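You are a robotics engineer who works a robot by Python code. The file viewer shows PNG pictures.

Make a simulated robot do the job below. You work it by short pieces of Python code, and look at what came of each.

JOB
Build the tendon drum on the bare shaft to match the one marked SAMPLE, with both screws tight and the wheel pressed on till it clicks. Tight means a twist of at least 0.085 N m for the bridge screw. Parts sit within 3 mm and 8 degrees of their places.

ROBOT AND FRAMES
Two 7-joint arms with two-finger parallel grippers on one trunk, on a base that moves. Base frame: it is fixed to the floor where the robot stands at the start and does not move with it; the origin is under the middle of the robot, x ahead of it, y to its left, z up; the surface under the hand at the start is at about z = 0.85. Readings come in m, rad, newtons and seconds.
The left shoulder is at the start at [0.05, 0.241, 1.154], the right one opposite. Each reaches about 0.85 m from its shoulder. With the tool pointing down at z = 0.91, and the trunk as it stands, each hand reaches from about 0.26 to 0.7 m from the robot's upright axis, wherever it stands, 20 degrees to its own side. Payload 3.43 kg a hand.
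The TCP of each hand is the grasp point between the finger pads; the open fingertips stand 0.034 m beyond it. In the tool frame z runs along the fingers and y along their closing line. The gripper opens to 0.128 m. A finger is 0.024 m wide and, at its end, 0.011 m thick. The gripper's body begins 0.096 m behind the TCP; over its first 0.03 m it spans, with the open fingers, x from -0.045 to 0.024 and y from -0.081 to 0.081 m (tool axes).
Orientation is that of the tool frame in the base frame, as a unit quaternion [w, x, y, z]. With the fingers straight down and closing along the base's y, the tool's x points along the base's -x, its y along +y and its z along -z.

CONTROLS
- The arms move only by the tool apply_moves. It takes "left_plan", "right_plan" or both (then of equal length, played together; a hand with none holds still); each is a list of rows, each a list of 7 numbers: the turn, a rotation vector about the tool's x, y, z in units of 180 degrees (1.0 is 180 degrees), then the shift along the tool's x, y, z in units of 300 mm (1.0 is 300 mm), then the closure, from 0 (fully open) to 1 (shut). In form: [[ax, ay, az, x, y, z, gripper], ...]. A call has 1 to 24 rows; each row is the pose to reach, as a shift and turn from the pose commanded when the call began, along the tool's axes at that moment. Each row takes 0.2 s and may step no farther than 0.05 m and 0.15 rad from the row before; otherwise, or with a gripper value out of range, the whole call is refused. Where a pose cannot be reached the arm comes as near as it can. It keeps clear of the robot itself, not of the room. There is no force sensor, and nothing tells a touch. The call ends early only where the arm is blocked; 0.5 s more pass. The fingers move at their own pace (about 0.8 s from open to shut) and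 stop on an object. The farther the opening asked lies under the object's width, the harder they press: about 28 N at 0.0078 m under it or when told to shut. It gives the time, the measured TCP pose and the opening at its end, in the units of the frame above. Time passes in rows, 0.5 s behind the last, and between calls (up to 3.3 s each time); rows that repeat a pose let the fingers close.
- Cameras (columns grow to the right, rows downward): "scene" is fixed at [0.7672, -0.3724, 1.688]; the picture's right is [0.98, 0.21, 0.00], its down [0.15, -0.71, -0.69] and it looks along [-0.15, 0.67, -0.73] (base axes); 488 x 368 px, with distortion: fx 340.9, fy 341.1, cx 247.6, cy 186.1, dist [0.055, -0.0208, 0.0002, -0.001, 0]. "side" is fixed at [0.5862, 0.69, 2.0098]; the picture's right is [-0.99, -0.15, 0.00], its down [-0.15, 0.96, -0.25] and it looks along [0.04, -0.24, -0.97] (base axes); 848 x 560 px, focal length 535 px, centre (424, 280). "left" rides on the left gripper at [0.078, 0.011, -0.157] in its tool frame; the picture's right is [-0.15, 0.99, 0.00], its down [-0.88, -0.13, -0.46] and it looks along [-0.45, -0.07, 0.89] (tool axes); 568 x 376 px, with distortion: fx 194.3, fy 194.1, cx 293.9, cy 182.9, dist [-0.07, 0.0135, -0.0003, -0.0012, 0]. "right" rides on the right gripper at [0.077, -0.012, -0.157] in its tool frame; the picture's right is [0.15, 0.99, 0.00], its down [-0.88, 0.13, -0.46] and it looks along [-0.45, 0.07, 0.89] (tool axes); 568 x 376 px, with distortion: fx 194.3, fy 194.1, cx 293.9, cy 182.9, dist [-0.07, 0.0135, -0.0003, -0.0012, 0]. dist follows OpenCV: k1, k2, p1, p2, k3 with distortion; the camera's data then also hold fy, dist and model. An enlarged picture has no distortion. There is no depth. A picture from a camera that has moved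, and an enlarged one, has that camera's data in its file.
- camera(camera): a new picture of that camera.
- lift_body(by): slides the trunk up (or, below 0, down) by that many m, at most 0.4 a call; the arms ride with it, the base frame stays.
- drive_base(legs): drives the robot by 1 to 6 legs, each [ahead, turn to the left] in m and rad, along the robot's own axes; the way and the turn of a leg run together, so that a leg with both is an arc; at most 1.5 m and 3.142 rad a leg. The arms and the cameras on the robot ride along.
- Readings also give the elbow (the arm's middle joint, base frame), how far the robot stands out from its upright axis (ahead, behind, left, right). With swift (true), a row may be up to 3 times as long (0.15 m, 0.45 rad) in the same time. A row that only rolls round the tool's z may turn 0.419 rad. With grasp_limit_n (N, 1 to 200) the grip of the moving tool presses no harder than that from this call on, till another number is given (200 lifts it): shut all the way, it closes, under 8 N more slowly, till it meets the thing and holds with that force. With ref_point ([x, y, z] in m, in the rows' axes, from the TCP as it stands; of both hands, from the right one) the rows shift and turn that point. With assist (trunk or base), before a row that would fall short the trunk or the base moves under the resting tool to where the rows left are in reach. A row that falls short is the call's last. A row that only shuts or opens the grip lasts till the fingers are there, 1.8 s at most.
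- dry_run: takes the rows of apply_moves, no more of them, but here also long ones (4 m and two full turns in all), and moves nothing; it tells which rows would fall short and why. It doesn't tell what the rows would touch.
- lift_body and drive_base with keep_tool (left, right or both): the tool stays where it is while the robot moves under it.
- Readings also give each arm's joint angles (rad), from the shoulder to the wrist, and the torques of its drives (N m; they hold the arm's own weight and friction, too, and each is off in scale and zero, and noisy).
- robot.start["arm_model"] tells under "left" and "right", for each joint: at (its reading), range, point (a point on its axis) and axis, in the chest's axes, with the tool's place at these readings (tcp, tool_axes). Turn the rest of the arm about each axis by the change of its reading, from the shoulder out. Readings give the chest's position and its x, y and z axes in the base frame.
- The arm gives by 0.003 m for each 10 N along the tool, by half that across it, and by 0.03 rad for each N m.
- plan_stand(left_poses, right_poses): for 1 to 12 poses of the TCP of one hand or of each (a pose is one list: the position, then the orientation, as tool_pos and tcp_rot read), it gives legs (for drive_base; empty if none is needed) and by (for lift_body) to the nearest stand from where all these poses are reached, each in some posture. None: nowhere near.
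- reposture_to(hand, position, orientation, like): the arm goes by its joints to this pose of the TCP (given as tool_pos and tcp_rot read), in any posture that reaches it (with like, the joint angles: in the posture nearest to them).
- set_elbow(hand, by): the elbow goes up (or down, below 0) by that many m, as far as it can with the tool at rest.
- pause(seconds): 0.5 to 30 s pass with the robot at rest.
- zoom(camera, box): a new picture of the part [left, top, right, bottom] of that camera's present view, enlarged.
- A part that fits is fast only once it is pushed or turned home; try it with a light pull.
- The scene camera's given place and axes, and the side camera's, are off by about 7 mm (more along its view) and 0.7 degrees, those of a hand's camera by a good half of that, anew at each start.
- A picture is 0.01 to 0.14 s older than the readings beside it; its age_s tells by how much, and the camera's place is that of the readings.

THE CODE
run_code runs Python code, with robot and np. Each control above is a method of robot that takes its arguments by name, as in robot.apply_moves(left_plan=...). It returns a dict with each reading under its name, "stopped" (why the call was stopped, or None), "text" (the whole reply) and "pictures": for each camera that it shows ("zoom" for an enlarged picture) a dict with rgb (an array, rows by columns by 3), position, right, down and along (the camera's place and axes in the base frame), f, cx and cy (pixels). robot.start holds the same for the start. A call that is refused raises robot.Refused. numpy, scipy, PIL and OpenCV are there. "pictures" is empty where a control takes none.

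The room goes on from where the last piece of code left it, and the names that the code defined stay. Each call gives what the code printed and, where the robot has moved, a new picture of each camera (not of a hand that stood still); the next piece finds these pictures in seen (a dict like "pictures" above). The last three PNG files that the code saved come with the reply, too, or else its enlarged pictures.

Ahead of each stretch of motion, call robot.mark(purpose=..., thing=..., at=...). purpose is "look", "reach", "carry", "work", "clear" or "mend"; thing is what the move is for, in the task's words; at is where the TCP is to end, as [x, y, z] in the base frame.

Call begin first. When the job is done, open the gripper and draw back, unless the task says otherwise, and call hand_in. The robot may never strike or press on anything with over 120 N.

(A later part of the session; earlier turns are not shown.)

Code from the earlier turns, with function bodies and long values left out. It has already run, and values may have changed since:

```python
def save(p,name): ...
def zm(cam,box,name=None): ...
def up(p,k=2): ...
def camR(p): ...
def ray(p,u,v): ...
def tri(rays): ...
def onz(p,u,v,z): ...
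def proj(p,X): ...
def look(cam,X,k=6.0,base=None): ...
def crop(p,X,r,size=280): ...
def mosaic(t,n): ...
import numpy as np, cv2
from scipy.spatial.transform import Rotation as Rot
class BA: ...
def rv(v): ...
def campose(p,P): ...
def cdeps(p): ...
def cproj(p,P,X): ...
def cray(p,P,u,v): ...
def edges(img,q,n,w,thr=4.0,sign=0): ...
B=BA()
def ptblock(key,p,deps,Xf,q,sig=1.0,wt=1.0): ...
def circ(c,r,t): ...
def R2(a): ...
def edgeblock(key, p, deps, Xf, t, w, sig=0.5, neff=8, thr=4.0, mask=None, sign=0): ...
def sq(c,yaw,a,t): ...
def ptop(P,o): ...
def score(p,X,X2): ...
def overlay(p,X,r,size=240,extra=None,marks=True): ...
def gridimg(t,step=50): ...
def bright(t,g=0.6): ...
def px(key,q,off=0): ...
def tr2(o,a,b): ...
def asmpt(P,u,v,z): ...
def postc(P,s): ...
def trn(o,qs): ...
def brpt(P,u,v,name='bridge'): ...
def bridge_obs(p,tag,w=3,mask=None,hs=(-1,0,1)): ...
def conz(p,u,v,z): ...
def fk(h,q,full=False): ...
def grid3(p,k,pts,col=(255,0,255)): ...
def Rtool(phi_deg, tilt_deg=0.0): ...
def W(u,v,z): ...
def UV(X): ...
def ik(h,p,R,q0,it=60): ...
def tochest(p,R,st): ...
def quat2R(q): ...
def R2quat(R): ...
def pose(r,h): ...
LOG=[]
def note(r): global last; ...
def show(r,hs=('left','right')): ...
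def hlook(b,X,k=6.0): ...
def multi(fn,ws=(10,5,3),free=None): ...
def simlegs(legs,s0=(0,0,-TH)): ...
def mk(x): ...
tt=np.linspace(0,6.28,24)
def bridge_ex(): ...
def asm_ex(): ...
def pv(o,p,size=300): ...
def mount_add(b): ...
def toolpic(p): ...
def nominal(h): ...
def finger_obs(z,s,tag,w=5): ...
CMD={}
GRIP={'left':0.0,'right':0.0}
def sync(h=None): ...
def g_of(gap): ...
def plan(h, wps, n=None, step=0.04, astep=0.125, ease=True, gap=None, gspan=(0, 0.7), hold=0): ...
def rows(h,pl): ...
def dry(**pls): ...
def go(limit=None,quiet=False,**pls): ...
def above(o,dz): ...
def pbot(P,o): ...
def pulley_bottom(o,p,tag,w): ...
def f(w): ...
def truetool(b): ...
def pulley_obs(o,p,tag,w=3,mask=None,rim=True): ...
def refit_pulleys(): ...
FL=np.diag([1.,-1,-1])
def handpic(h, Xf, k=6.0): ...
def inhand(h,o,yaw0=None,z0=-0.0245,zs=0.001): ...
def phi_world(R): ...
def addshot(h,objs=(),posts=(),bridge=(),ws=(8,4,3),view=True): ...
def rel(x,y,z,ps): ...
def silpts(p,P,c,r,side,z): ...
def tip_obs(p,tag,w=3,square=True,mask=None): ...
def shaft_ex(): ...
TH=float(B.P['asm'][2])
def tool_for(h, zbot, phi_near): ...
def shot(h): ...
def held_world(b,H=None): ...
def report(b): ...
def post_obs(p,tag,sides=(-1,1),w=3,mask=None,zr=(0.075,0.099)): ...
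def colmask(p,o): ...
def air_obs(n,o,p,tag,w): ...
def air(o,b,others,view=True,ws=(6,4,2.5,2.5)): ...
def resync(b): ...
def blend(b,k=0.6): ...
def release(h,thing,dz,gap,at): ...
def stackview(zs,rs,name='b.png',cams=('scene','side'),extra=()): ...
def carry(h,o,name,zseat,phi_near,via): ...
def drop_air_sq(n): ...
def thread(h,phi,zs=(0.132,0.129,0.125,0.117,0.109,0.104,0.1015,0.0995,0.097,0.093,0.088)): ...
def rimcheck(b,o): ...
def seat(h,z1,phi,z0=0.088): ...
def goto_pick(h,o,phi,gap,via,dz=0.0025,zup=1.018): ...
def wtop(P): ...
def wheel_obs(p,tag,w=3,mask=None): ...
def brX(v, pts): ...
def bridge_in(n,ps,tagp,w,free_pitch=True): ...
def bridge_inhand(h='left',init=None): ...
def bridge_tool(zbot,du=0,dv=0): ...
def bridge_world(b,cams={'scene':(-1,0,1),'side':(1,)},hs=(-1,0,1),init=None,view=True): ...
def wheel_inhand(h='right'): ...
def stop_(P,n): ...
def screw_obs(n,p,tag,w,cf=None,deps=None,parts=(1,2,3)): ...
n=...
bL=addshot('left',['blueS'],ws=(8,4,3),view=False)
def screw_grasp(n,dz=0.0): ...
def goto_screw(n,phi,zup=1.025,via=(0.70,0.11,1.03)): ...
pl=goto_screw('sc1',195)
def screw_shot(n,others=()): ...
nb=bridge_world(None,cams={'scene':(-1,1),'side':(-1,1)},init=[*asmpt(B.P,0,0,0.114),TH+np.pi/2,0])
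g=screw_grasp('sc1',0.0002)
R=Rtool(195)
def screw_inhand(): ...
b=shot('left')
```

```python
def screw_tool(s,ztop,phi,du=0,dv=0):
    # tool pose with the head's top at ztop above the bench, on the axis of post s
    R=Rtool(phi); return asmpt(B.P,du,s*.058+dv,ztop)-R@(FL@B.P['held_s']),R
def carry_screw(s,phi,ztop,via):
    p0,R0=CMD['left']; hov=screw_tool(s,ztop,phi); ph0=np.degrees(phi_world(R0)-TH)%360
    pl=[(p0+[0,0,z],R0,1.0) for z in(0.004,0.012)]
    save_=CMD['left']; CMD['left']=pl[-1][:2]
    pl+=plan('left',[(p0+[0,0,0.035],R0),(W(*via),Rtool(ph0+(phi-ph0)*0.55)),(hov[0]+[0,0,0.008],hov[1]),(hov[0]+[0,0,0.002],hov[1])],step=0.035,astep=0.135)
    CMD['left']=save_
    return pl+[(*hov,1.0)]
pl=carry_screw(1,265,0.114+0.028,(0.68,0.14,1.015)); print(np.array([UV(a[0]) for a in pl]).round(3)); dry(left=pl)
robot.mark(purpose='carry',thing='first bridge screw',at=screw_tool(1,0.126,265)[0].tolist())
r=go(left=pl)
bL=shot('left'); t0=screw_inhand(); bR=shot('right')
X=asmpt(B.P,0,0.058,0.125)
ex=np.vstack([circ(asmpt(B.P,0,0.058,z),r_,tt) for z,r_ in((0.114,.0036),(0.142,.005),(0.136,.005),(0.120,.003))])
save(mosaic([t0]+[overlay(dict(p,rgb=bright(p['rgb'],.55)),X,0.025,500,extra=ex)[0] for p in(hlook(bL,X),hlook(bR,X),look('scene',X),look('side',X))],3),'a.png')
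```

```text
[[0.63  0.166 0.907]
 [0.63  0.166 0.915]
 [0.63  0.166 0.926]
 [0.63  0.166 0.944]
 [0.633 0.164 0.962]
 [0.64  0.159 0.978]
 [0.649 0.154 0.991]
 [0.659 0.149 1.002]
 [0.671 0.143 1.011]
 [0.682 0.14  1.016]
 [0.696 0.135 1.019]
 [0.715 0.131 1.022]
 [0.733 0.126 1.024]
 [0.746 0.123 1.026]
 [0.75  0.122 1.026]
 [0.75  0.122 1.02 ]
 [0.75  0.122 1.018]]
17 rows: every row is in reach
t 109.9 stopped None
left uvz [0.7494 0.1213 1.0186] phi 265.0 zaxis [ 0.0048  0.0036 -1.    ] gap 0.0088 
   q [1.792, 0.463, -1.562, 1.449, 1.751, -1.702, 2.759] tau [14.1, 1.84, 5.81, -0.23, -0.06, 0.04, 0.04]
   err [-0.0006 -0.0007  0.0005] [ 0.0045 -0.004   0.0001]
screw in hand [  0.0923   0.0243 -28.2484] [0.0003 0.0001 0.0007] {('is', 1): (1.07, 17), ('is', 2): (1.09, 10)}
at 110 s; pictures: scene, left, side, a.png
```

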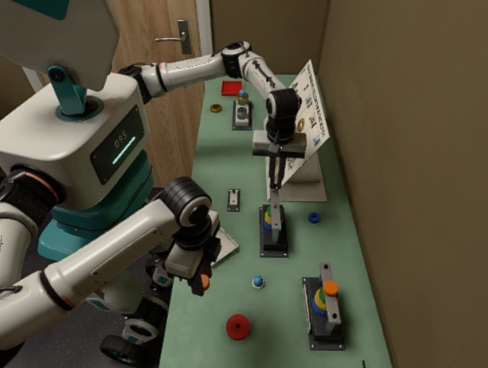

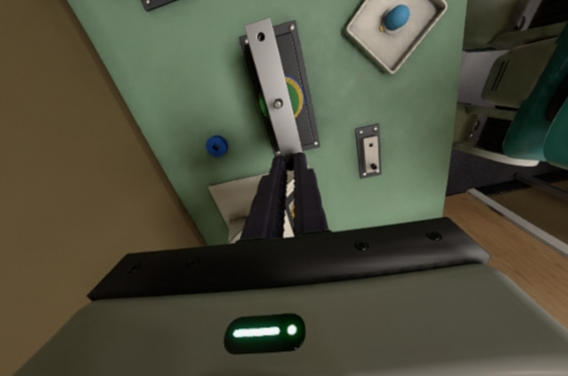

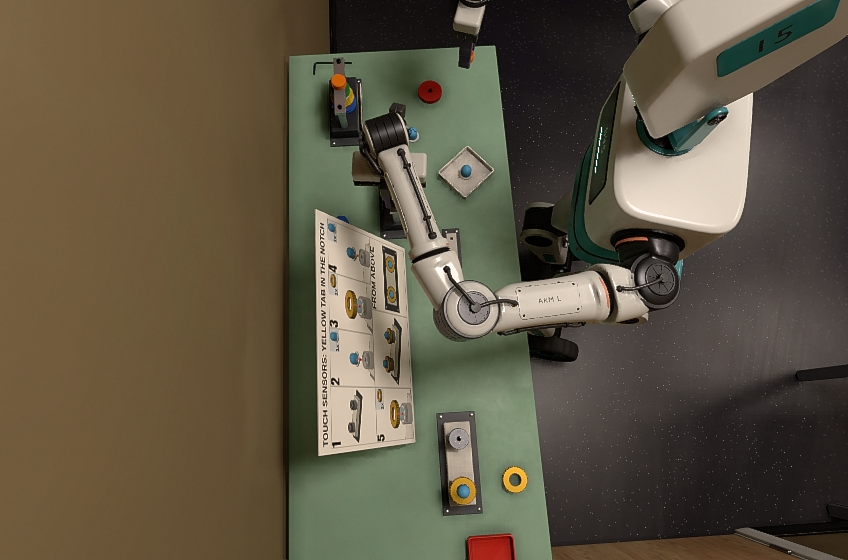

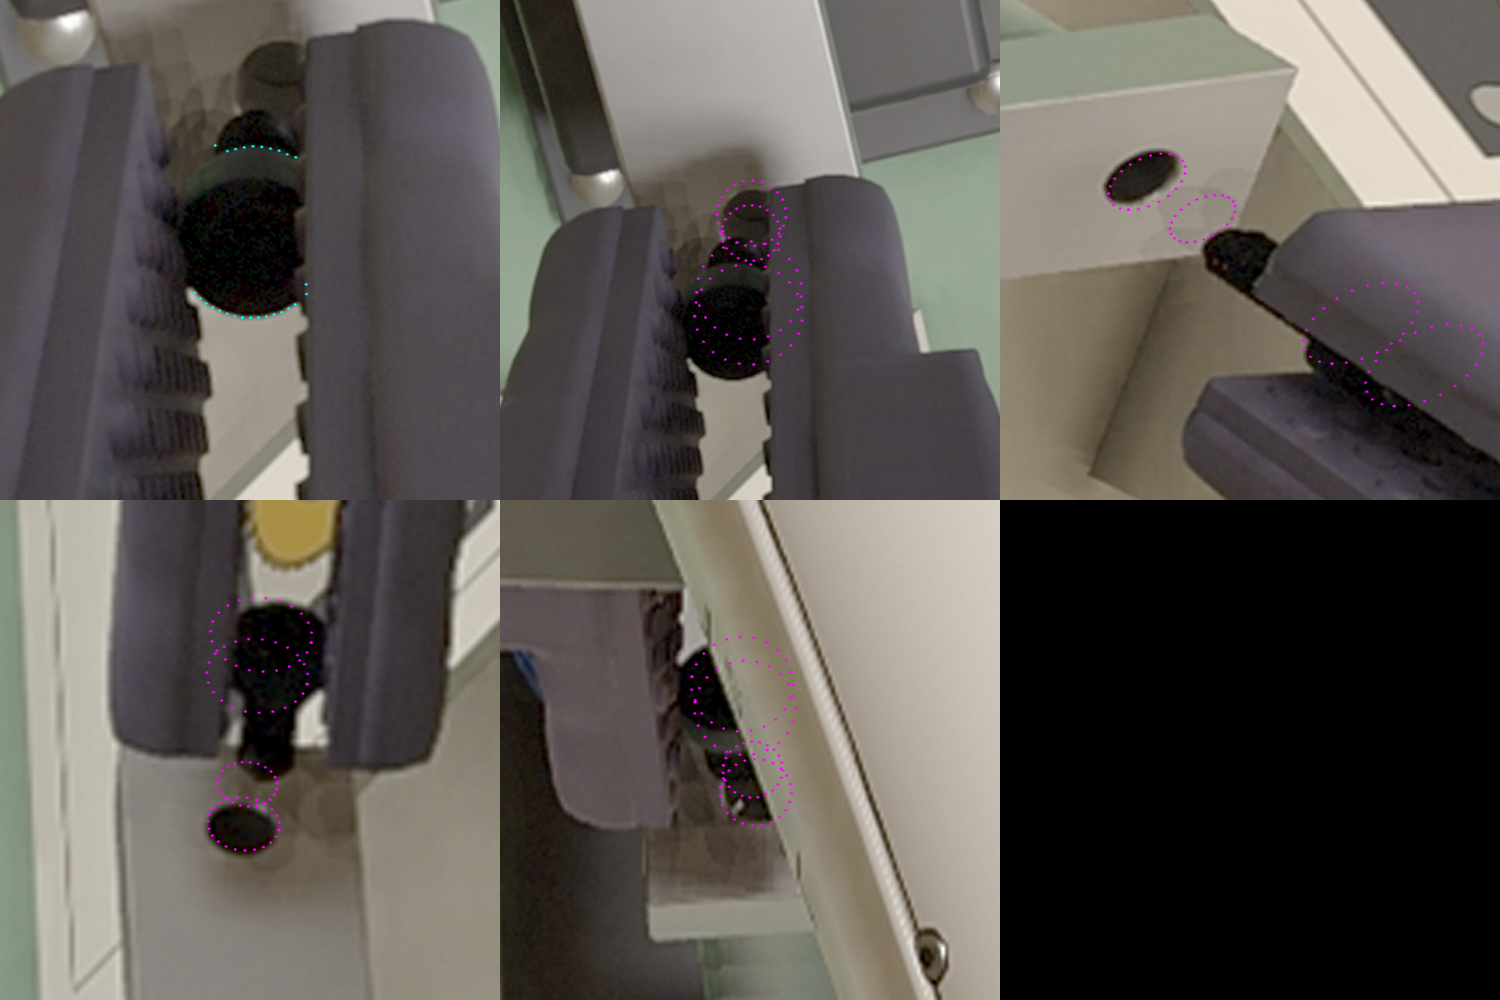

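```python
BW=B.P[nb].copy()
def bridge_fixed_obs(b,hs,w_list=(8,4,3),extra_fn=None):
    # refine a hand-camera shot against the seated bridge's holes
    s=b['shot']; ps={(k,s):hlook(b,brX(B.P[nb],[[k*.058,0,0]])[0]) for k in hs}
    for w in w_list:
        keys=bridge_in(nb,ps,None,w)
        if extra_fn: extra_fn(w)
        B.solve(3,free=[s])
    return ps
pb=hlook(bL,ptop(B.P,'blueS'))
bridge_fixed_obs(bL,(-1,),extra_fn=lambda w:pulley_obs('blueS',pb,bL['shot'],w=w))
bridge_fixed_obs(bR,(-1,1),w_list=(4,3))
print(B.P[bL['shot']],B.P[bR['shot']],B.rms(lambda k:k[-1] in(bL['shot'],bR['shot'])))
pt,Rt=truetool(bL); c=pt+Rt@FL@B.P['held_s']; print('head top - axis',(UV(c-asmpt(B.P,0,.058,0))*1000).round(2),UV(Rt[:,2]))
def screw_ex(c,L=0.013):
    return np.vstack([circ(c-[0,0,z],r_,np.linspace(0,6.28,36)) for z,r_ in((0.0005,.0049),(0.0062,.0049),(0.0062+L-0.0015,.003),(0.0062+L,.0018))])
X=c-[0,0,0.012]
save(mosaic([overlay(dict(p,rgb=bright(p['rgb'],.45)),X,0.016,700,extra=screw_ex(c),marks=False)[0] for p in(hlook(bL,X),hlook(bR,X),look('scene',X),look('side',X))],2),'a.png')
```

```text
[-0.0005  0.0015  0.0013  0.0003 -0.0014 -0.0008] [-0.0003 -0.0001  0.0001  0.0001 -0.0001 -0.    ] {('bih', 'bw4', -1, 'shot49'): (1.24, 28), ('sq', 'blueS', 'shot49'): (0.23, 28), ('rim', 'blueS', 'shot49'): (0.62, 30), ('bih', 'bw4', -1, 'shot50'): (0.61, 28), ('bih', 'bw4', 1, 'shot50'): (0.54, 28)}
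head top - axis [  1.84  -0.19 142.02] [ 0.0029  0.0033 -1.    ]
at 110 s; pictures: a.png
```

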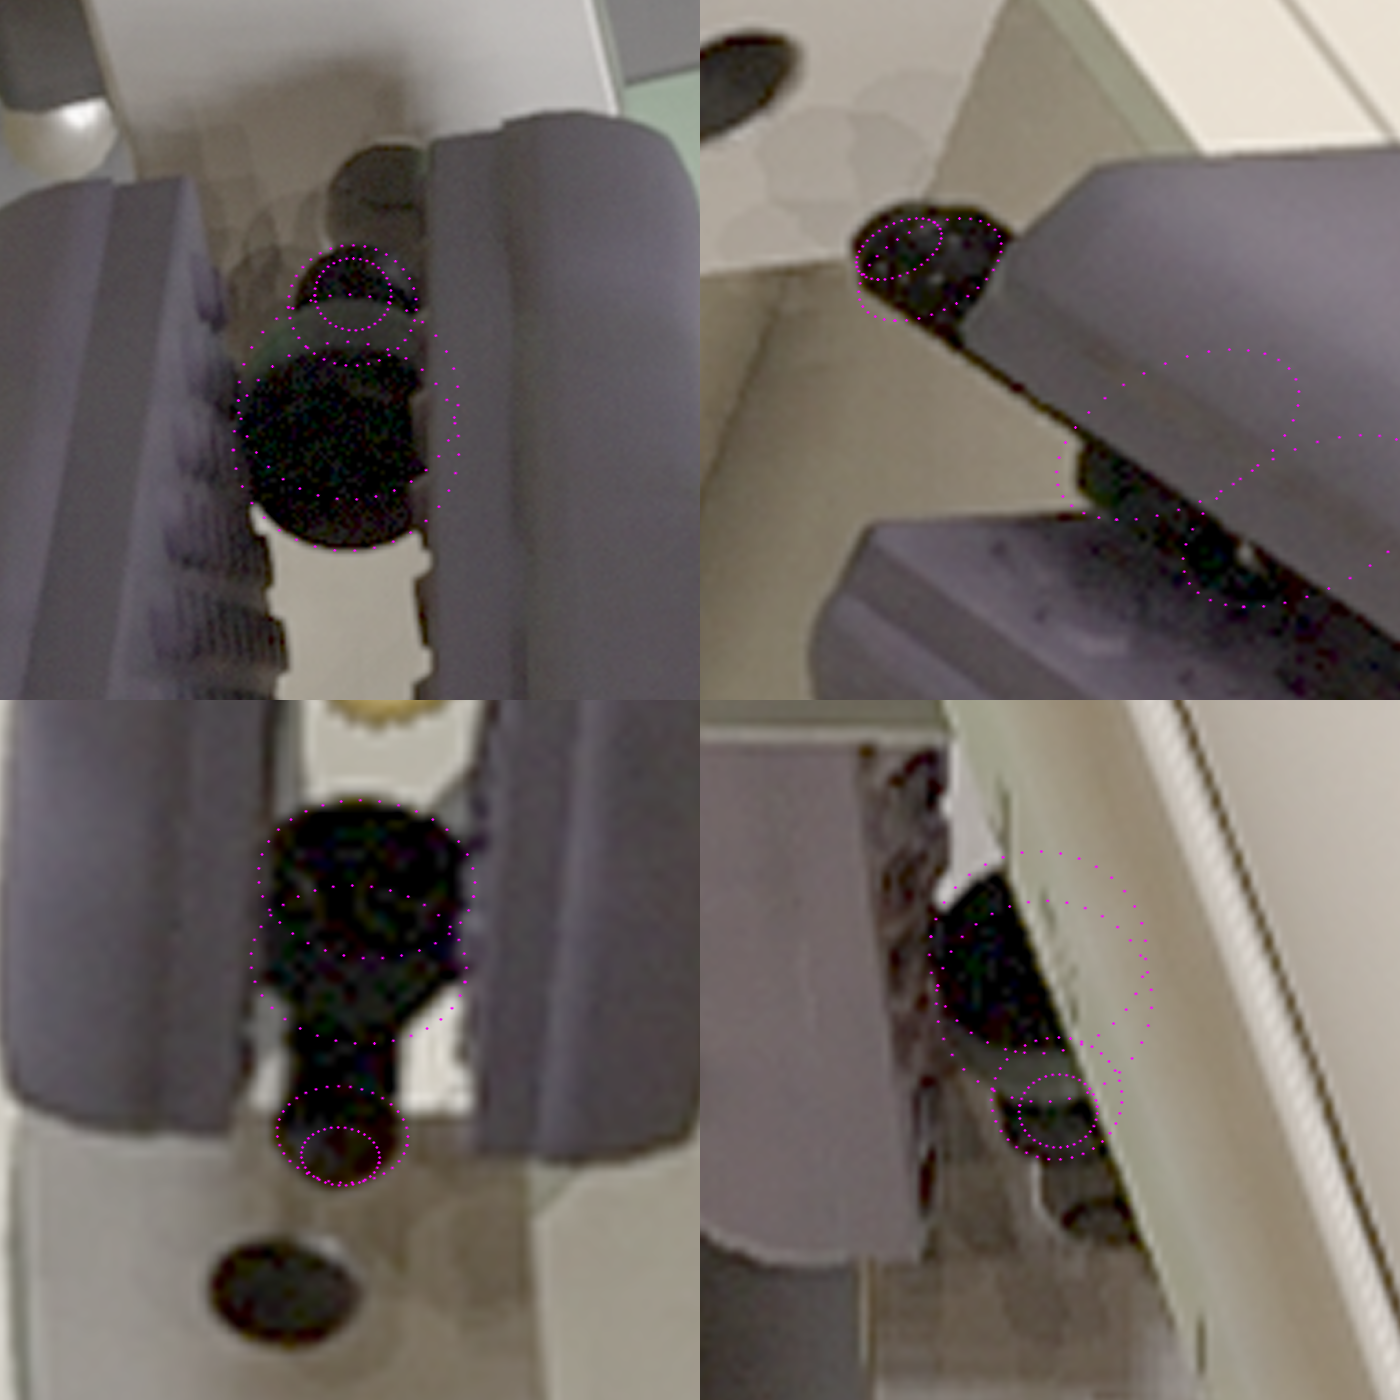

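```python
blend(bL,0.92)
pl=[(*screw_tool(1,z,265,-0.0001,-0.0001),1.0) for z in(0.140,0.137,0.135,0.1342)]
r=go(left=pl)
def screw_check(s,hs,view=True,blue=True):
    bL=shot('left'); pb=hlook(bL,ptop(B.P,'blueS'))
    bridge_fixed_obs(bL,hs,extra_fn=(lambda w:pulley_obs('blueS',pb,bL['shot'],w=w)) if blue else None)
    pt,Rt=truetool(bL); c=pt+Rt@FL@B.P['held_s']; print('head top - axis',(UV(c-asmpt(B.P,0,s*.058,0))*1000).round(2),UV(Rt[:,2]),B.rms(lambda k:k[-1]==bL['shot']))
    X=c-[0,0,0.010]
    if view: save(mosaic([overlay(dict(p,rgb=bright(p['rgb'],.45)),X,0.016,520,extra=screw_ex(c),marks=False)[0] for p in(hlook(bL,X),hlook(bR,X),look('scene',X))],3),'a.png')
    return bL
bL=screw_check(1,(-1,))
```

```text
t 111.0 stopped None
left uvz [0.7477 0.1216 1.0102] phi 264.99 zaxis [-0.004  0.002 -1.   ] gap 0.0088 
   q [1.777, 0.466, -1.566, 1.456, 1.747, -1.693, 2.763] tau [14.28, 1.08, 5.77, -0.83, -0.02, -0.07, -0.02]
   err [-0.0021 -0.0001 -0.0005] [-0.0041 -0.0017  0.0001]
head top - axis [  0.13   0.23 133.76] [-0.0057  0.0008 -1.    ] {('bih', 'bw4', -1, 'shot51'): (1.46, 28), ('sq', 'blueS', 'shot51'): (0.24, 28), ('rim', 'blueS', 'shot51'): (0.77, 30)}
at 111 s; pictures: scene, left, side, a.png
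```

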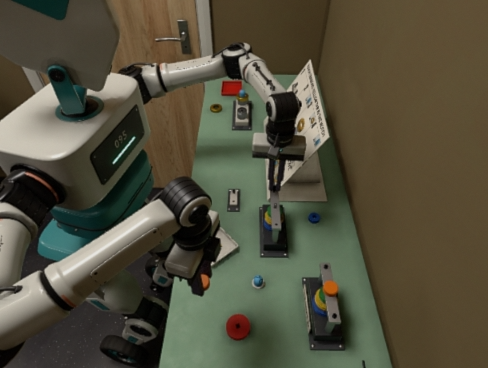

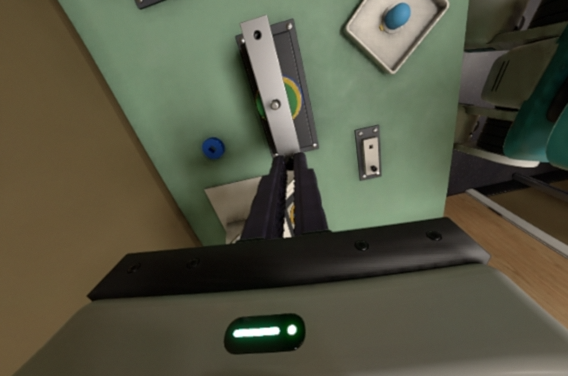

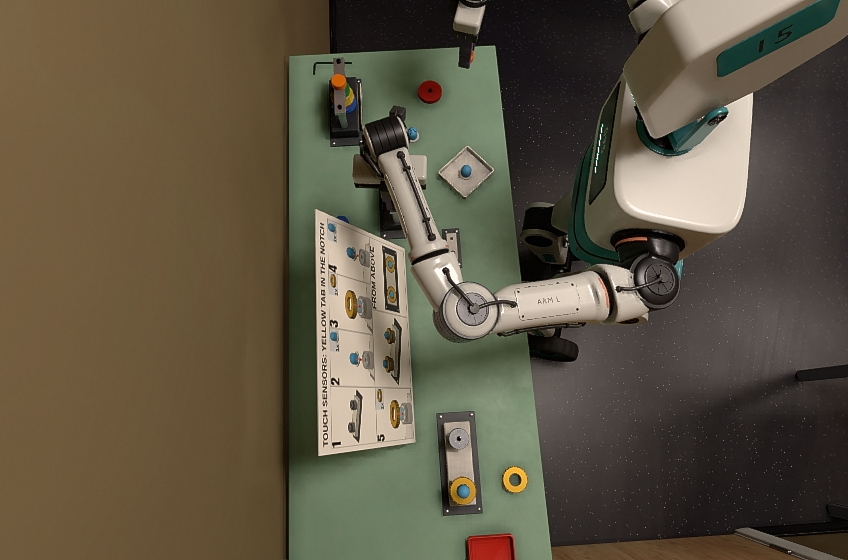

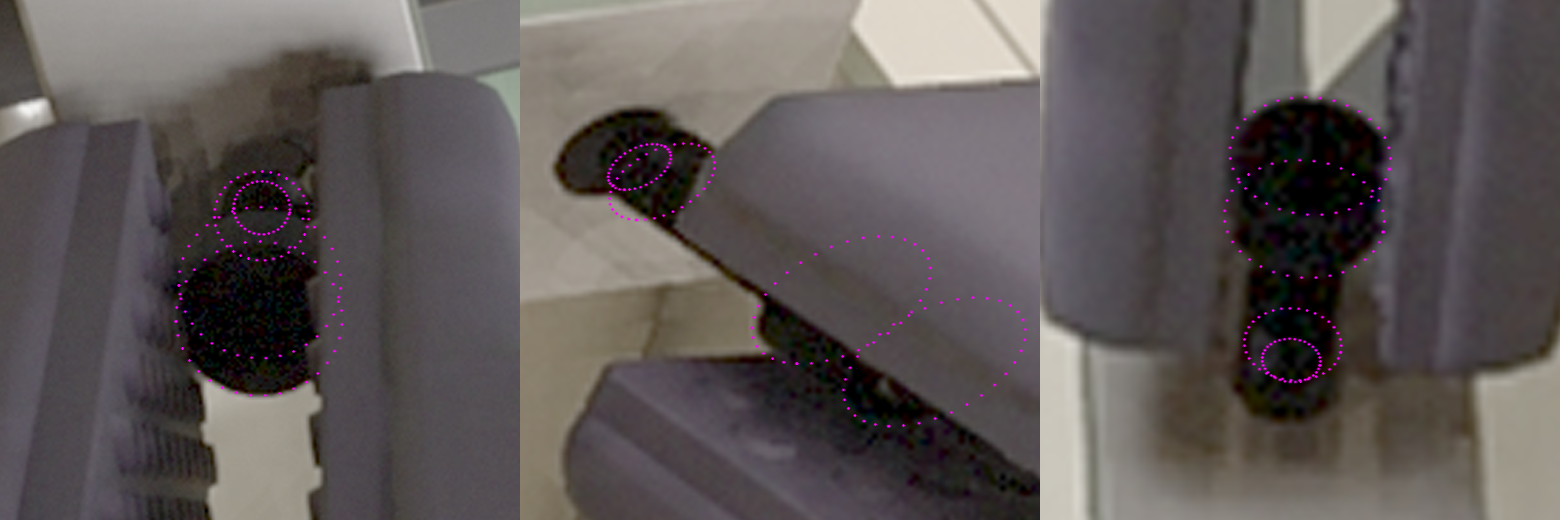

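```python
blend(bL,0.7)
pl=[(*screw_tool(1,z,265),1.0) for z in(0.1325,0.130,0.127,0.1245,0.123,0.1222)]
r=go(left=pl)
bL=screw_check(1,(-1,))
```

```text
t 112.4 stopped None
left uvz [0.7483 0.1223 1.0007] phi 264.92 zaxis [ 0.004 -0.002 -1.   ] gap 0.0088 
   q [1.773, 0.475, -1.592, 1.477, 1.74, -1.658, 2.77] tau [12.73, 2.09, 5.38, 0.04, -0.13, -0.04, 0.02]
   err [-0.0016  0.0005  0.002 ] [0.0041 0.0017 0.0014]
head top - axis [ -0.03  -0.17 124.43] [ 0.0035 -0.0009 -1.    ] {('bih', 'bw4', -1, 'shot52'): (1.52, 28), ('sq', 'blueS', 'shot52'): (0.31, 28), ('rim', 'blueS', 'shot52'): (0.62, 30)}
at 112 s; pictures: scene, left, side, a.png
```

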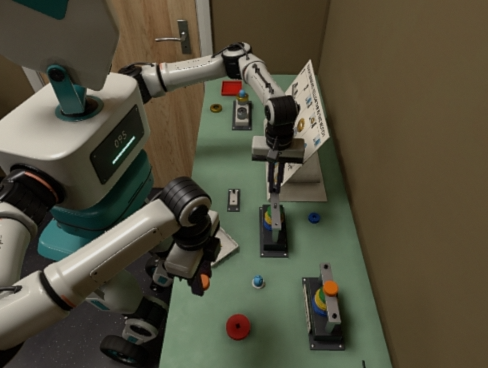

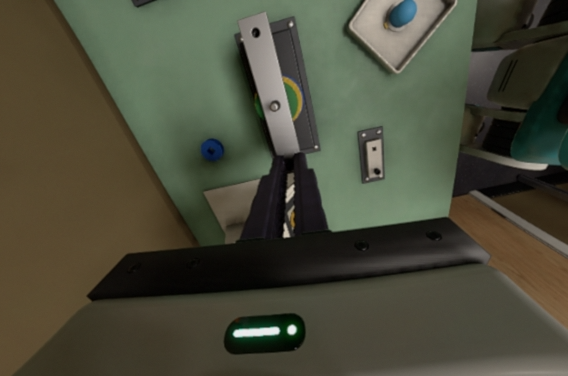

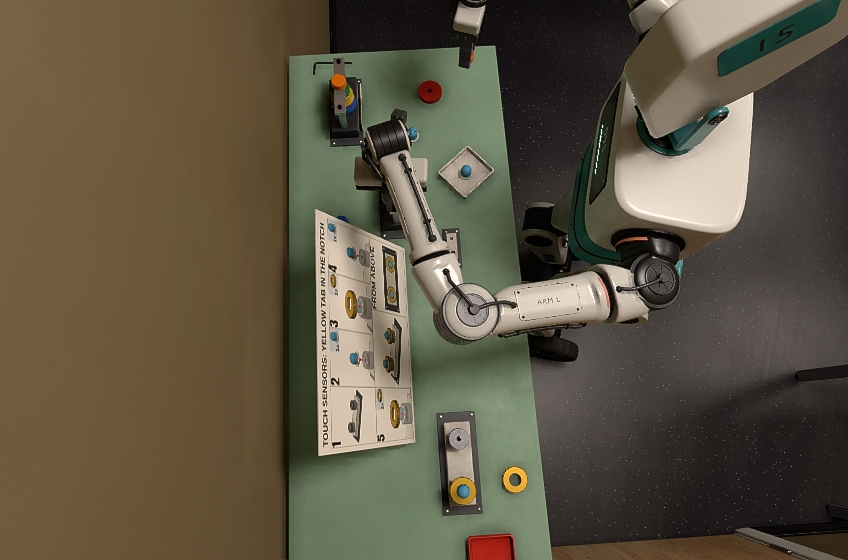

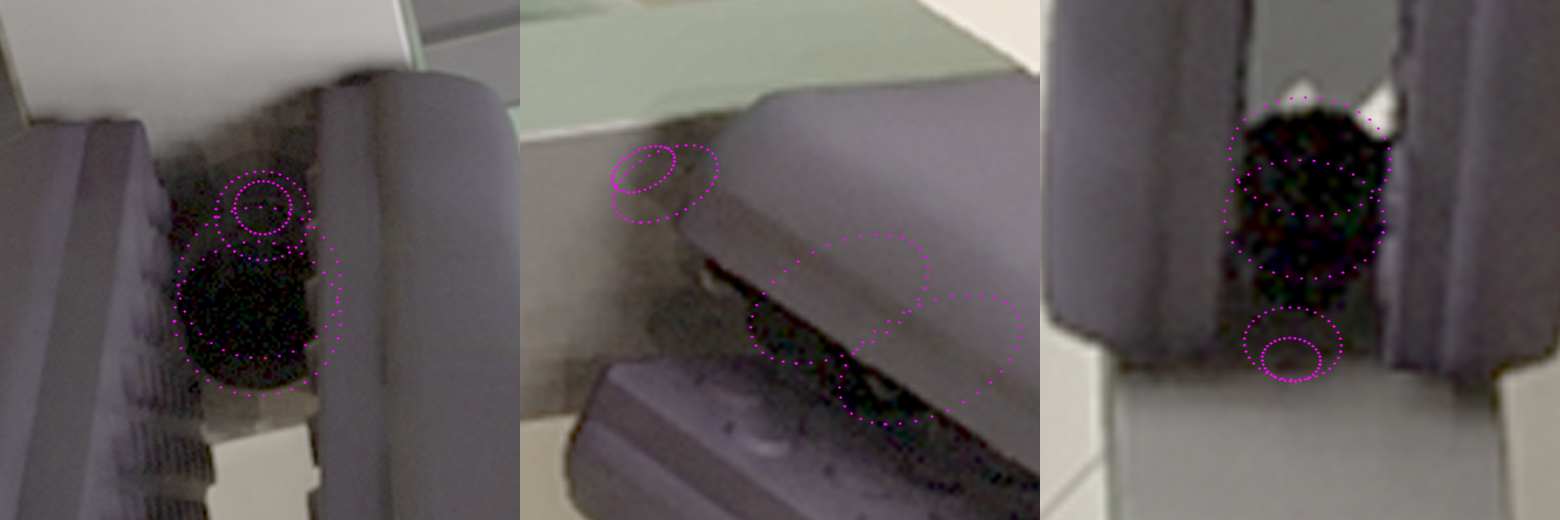

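```python
hs0=B.P['held_s'].copy()
def avgpic(fn,n=6):
    ps=[fn() for _ in range(n)]; p=ps[0]; p['rgb']=np.mean([q['rgb'].astype(float) for q in ps],0); return p
def enh(t,lo=0,hi=90): return (np.clip((t-lo)/(hi-lo),0,1)**0.7*255).astype(np.uint8)
c=asmpt(B.P,0,.058,0.1243); X=c-[0,0,0.005]
ex=np.vstack([circ(c-[0,0,z],r_,np.linspace(0,6.28,36)) for z,r_ in((0.0005,.0049),(0.0062,.0049))])
ims=[]
for fn in(lambda:hlook(bL,X),lambda:hlook(bR,X),lambda:look('scene',X),lambda:look('side',X)):
    p=avgpic(fn); p['rgb']=enh(p['rgb']); ims.append(overlay(p,X,0.012,600,extra=ex,marks=False)[0])
save(mosaic(ims,2),'a.png')
```

```text
at 112 s; pictures: a.png
```

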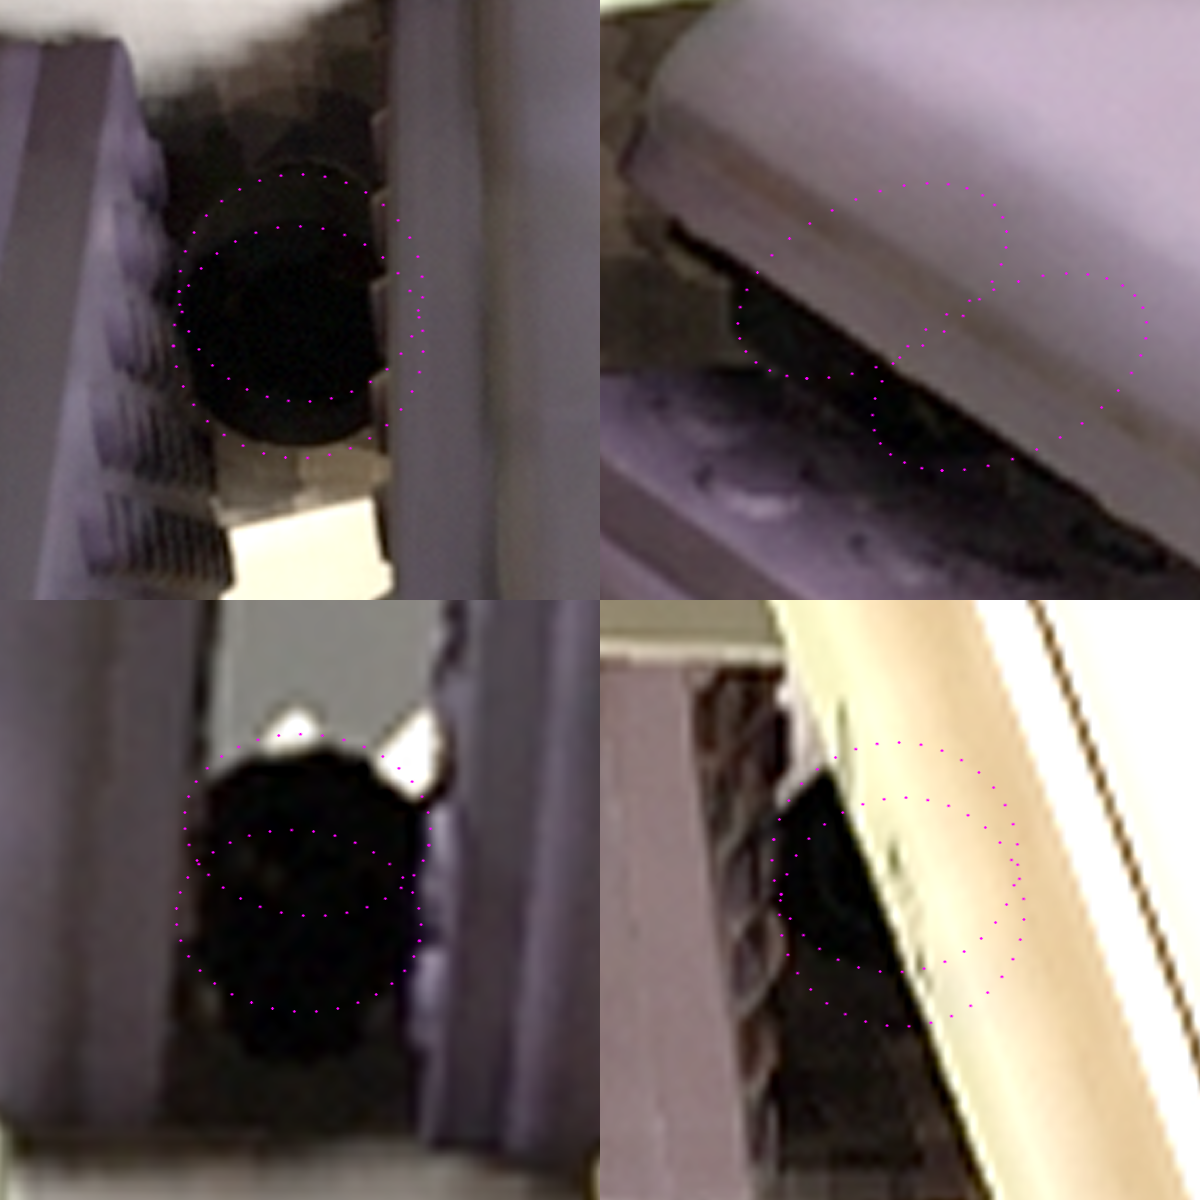

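```python
def roll_rows(deg,g,step=0.40):
    # deg>0: clockwise seen from above (positive about tool z)
    a=np.radians(deg); n=int(np.ceil(abs(a)/step))+1
    w=np.ones(n); w[0]=w[-1]=0.5; c=np.cumsum(w)/w.sum()
    return [[0,0,float(a*x/np.pi),0,0,0,g] for x in c]
rr=roll_rows(320,1.0); print(len(rr)); print(robot.dry_run(left_plan=rr)['text'])
print([ (l['left_joint torques'][6]) for l in LOG[-25:]])
```

```text
15
every row is in reach
[-0.1, -0.06, -0.01, -0.07, 0.03, 0.02, -0.03, -0.06, 0.03, -0.05, -0.05, -0.02, -0.03, -0.07, 0.03, -0.07, -0.07, 0.0, -0.08, -0.05, -0.01, -0.06, 0.04, -0.02, 0.02]
at 112 s; pictures: scene, side
```

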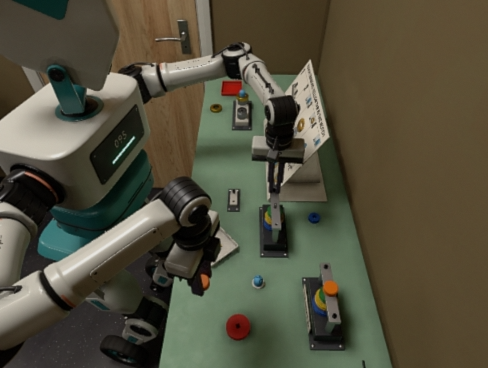

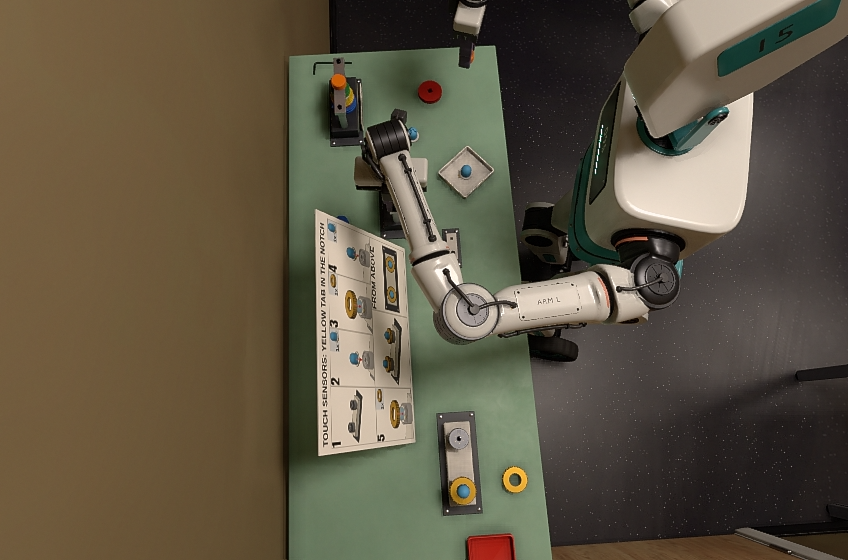

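```python
def roll(deg,g,limit=None,step=0.40,pre=(),post=(),quiet=False):
    rr=list(pre)+roll_rows(deg,g,step)
    rr+= [rr[-1][:6]+[x] for x in post]
    kw={'grasp_limit_n':limit} if limit else {}
    r=note(robot.apply_moves(left_plan=rr,**kw)); p,R=CMD['left']; CMD['left']=(p,R@rv([0,0,np.radians(deg)])); GRIP['left']=rr[-1][6]
    if r['stopped']: print('STOPPED',r['text'])
    if not quiet: show(r,['left']); print('   err',UV(pose(r,'left')[0]-p),Rot.from_matrix(CMD['left'][1].T@pose(r,'left')[1]).as_rotvec())
    return r
robot.mark(purpose='work',thing='first bridge screw',at=CMD['left'][0].tolist())
r=roll(320,1.0)
bL=screw_check(1,(-1,),view=False)
def headview(s,z,b=None,name='a.png'):
    b=b or bL; c=asmpt(B.P,0,s*.058,z); X=c-[0,0,0.003]
    ex=np.vstack([circ(c-[0,0,z_],r_,np.linspace(0,6.28,36)) for z_,r_ in((0.0005,.0049),(0.0062,.0049))])
    ims=[]
    for fn in(lambda:hlook(b,X),lambda:hlook(bR,X),lambda:look('scene',X)):
        p=avgpic(fn,4); p['rgb']=enh(p['rgb'],0,130); ims.append(overlay(p,X,0.012,520,extra=ex,marks=False)[0])
    save(mosaic(ims,3),name)
headview(1,0.123)
```

```text
t 115.8 stopped None
left uvz [0.7476 0.1229 1.0001] phi 304.78 zaxis [-0.0033  0.0022 -1.    ] gap 0.0088 
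   q [1.653, 0.464, -1.424, 1.47, 1.63, -1.763, -2.81] tau [13.19, 1.23, 5.2, -0.27, -0.4, -0.02, -0.04]
   err [-0.0023  0.001   0.0014] [-0.0015 -0.0037  0.0039]
head top - axis [  0.47   0.19 123.33] [-0.0049  0.0023 -1.    ] {('bih', 'bw4', -1, 'shot53'): (1.91, 14), ('sq', 'blueS', 'shot53'): (1.15, 28), ('rim', 'blueS', 'shot53'): (0.66, 30)}
at 116 s; pictures: scene, left, side, a.png
```

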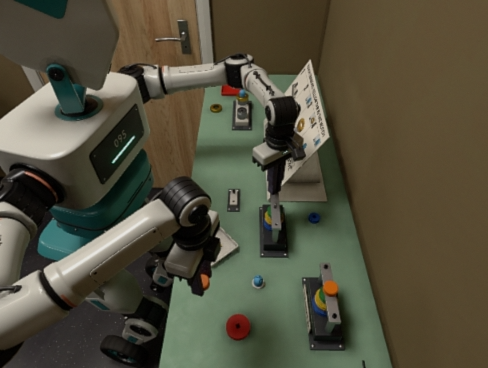

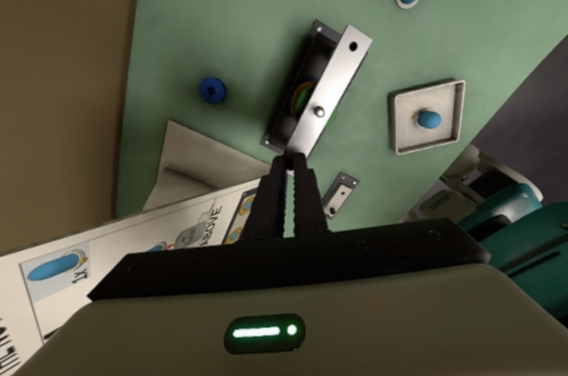

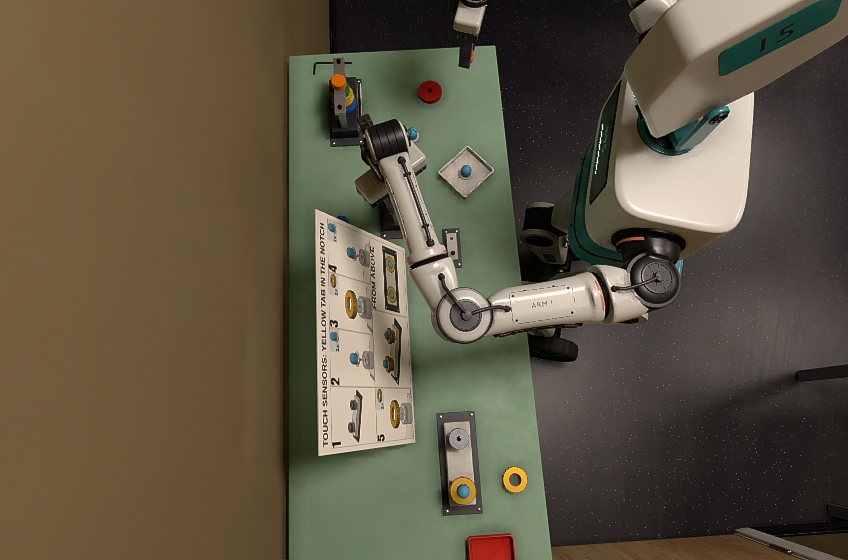

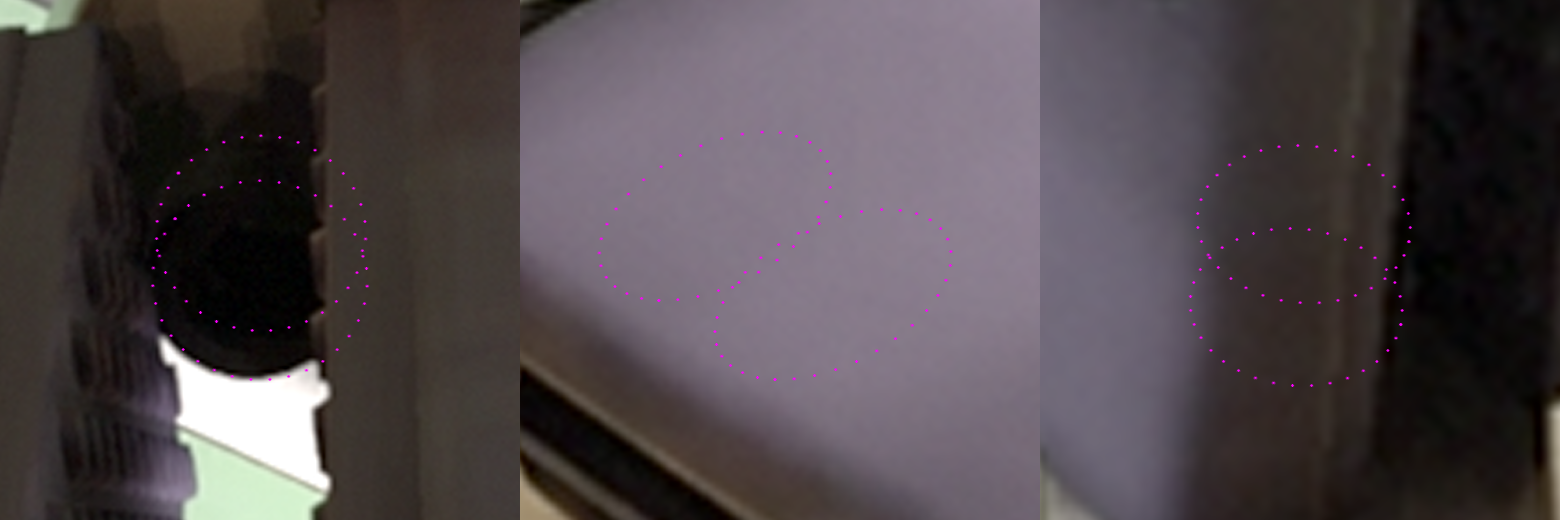

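```python
X=asmpt(B.P,0,-0.058,0.114)
ex=np.vstack([brX(B.P[nb],circ([-.058,0,0],.0036,tt)),circ(asmpt(B.P,0,-0.058,0.104),.008,np.linspace(0,6.28,40))])
save(mosaic([overlay(dict(p,rgb=bright(p['rgb'],.7)),X,0.02,520,extra=ex,marks=False)[0] for p in(hlook(bL,X),hlook(bR,X),look('scene',X))],3),'a.png')
```

```text
at 116 s; pictures: a.png
```

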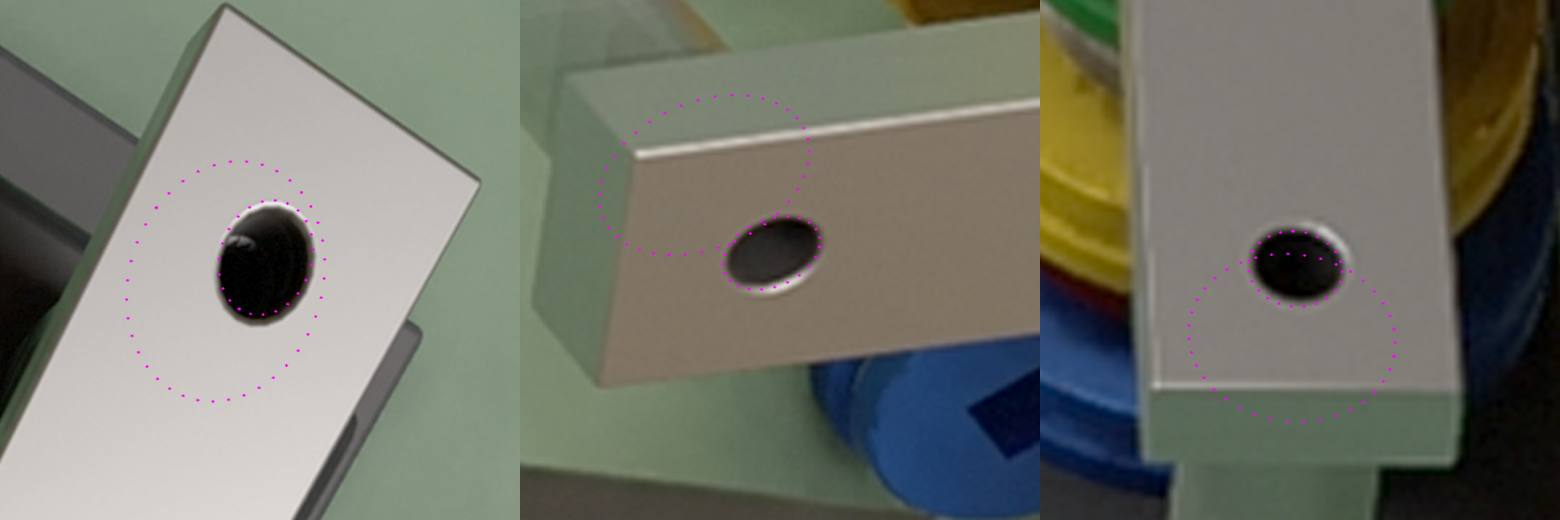

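```python
for k in [k for k in B.blocks if k[-1]==bL['shot']]: B.blocks.pop(k)
GO=g_of(0.019)
r=roll(-320,GO,pre=[[0,0,0,0,0,0,GO]])
def head_fit(s,z0,b=None,view=True,cams=('scene',),parts=(1,)):
    n='hd'; B.add(n,[*asmpt(B.P,0,s*.058,z0)],[.0003,.0003,.003]); ps={}
    X=B.P[n].copy()
    for q in([b] if b else [])+[bR]: ps[q['shot']]=avgpic(lambda:hlook(q,X),3)
    for c in cams: ps[c]=avgpic(lambda:look(c,X),3)
    return ps,X
bL=screw_check(1,(-1,),view=False)
headview(1,0.123)
```

```text
t 119.7 stopped None
left uvz [0.7478 0.1226 0.9997] phi 265.16 zaxis [ 0.0008 -0.0044 -1.    ] gap 0.019 
   q [1.759, 0.476, -1.583, 1.48, 1.731, -1.656, 2.775] tau [14.23, 0.51, 5.73, -0.54, -0.13, -0.12, -0.09]
   err [-0.0021  0.0008  0.001 ] [ 0.0011  0.0043 -0.0027]
head top - axis [ -0.25  -0.59 122.93] [ 0.0013 -0.005  -1.    ] {('bih', 'bw4', -1, 'shot54'): (1.24, 24), ('sq', 'blueS', 'shot54'): (0.37, 28), ('rim', 'blueS', 'shot54'): (0.63, 30)}
at 120 s; pictures: scene, left, side, a.png
```

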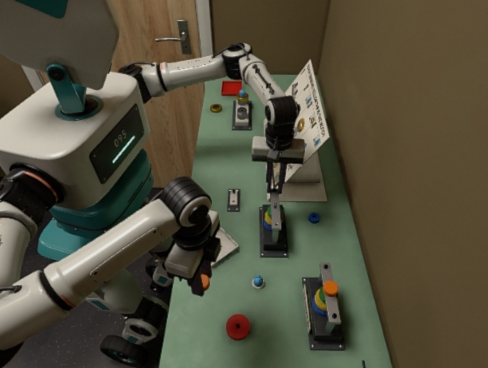

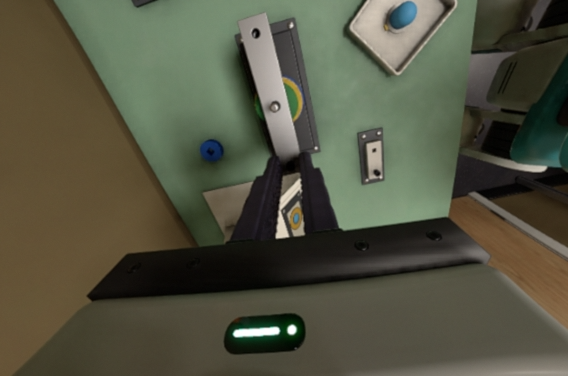

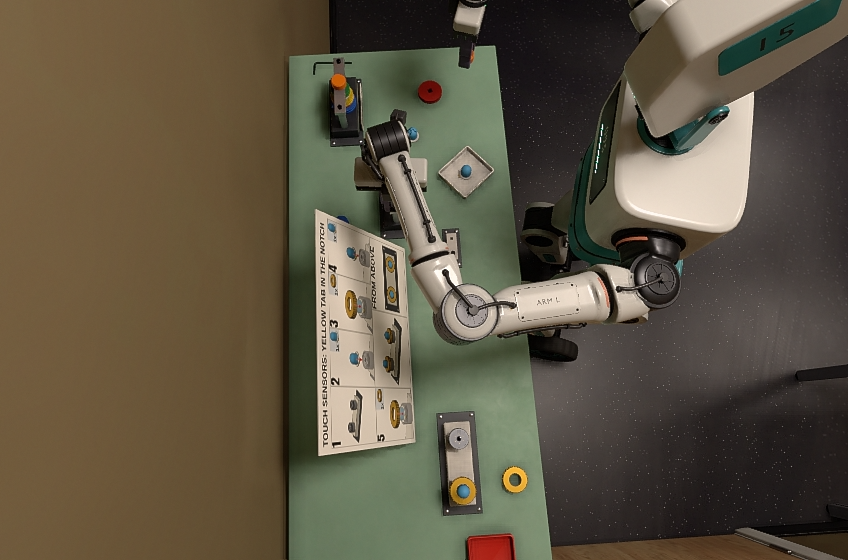

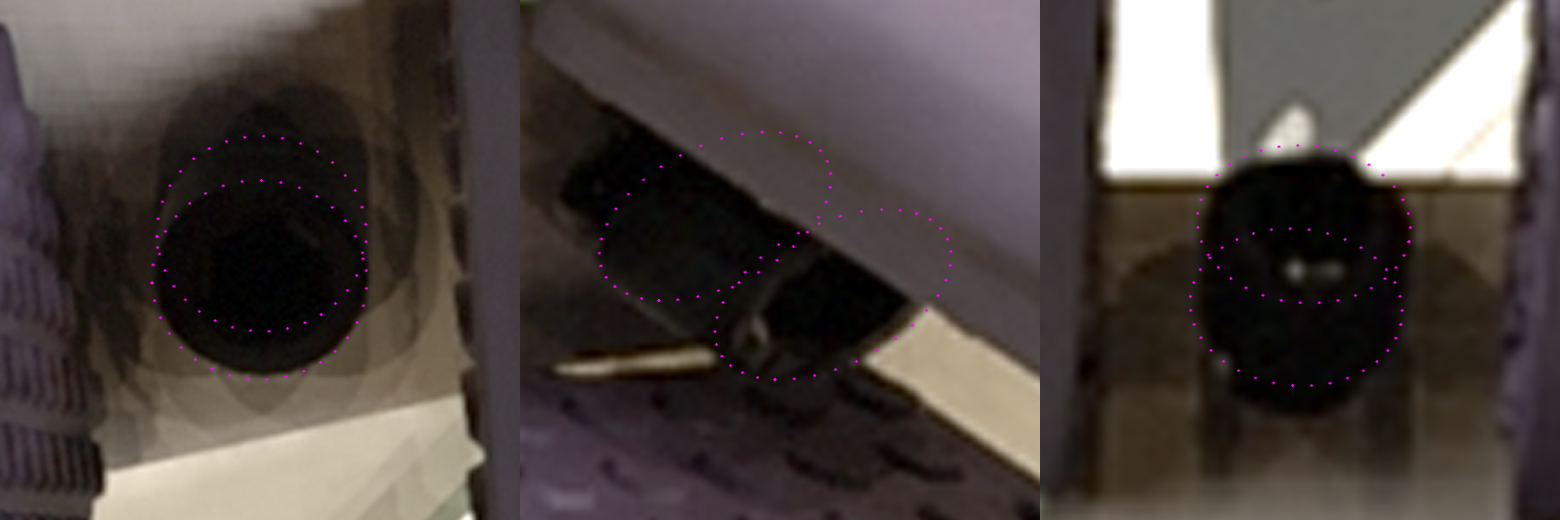

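```python
def head_z(s,z0,name='a.png',b=None):
    # height of a screw head on the axis of post s, from its top outline
    n='hd'; B.add(n,[z0],0.003); cf=lambda P:asmpt(P,0,s*.058,P[n][0]); X=cf(B.P); out={}; ims=[]
    pics={'scene':avgpic(lambda:look('scene',X),3),'right':avgpic(lambda:hlook(bR,X),3)}
    if b is not None: pics['left']=avgpic(lambda:hlook(b,X),3)
    for tag,p in pics.items():
        p['rgb']=enh(p['rgb'],0,110); oc,_=campose(p,B.P); a=np.arctan2(X[1]-oc[1],X[0]-oc[0]); B.P[n][0]=z0
        for w in(4,3):
            edgeblock(('hz',),p,[n],lambda P,t:circ(cf(P)-[0,0,.0005],.0049,t),a+np.linspace(-0.9,0.9,21),w,sig=0.6,thr=8,sign=0)
            if ('hz',) in B.blocks: B.solve(3,free=[n],only=[('hz',)],c=1.0)
        out[tag]=round(B.P[n][0]*1000,2); B.blocks.pop(('hz',),None)
        ims.append(overlay(p,X-[0,0,.003],0.012,500)[0])
    save(mosaic(ims,len(ims)),name); print('head top',out); return out
head_z(1,0.1227,b=bL)
def stroke(deg=320,shift=None,limit=None,back=True,step=0.40):
    p,R=CMD['left']; sh=[0,0,0] if shift is None else (R.T@np.array(shift)/0.3).tolist()
    rr=([[0,0,0,*sh,GRIP['left']]] if shift is not None else [])+[[0,0,0,*sh,1.0]]+[x[:3]+sh+[1.0] for x in roll_rows(deg,1.0,step)]
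    kw={'grasp_limit_n':limit} if limit else {}
    r=note(robot.apply_moves(left_plan=rr,**kw)); CMD['left']=(p+(0 if shift is None else np.array(shift)),R@rv([0,0,np.radians(deg)])); GRIP['left']=1.0
    if r['stopped']: print('STOPPED',r['text']); return r
    print('end of turn: gap',r['left_finger_gap'],'tau',r['left_joint torques'],'q7',r['left_joint angles'][6],'err',UV(pose(r,'left')[0]-CMD['left'][0]))
    if back: r=roll(-deg,GO,pre=[[0,0,0,0,0,0,GO]],quiet=True); print('back: tau',r['left_joint torques'],'err',UV(pose(r,'left')[0]-CMD['left'][0]))
    return r
r=stroke(shift=W(0.00015,0.0004,-0.0003))
bL=screw_check(1,(-1,),view=False)
head_z(1,0.1218,'b.png',b=bL)
```

```text
head top {'scene': np.float64(122.5), 'right': np.float64(122.92), 'left': np.float64(122.39)}
end of turn: gap 0.0087 tau [14.25, 2.29, 5.27, -0.5, -0.32, -0.94, -0.12] q7 -2.803 err [-0.0008 -0.0008  0.0001]
back: tau [14.07, 0.96, 6.46, -0.31, 0.09, 0.03, -0.04] err [-0.0008 -0.0009  0.0004]
head top - axis [  1.21  -0.49 119.34] [-0.0021 -0.0075 -1.    ] {('bih', 'bw4', -1, 'shot55'): (2.05, 3), ('sq', 'blueS', 'shot55'): (0.54, 28), ('rim', 'blueS', 'shot55'): (0.51, 29)}
head top {'scene': np.float64(121.66), 'right': np.float64(121.99), 'left': np.float64(121.14)}
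at 128 s; pictures: scene, side, a.png, b.png
```

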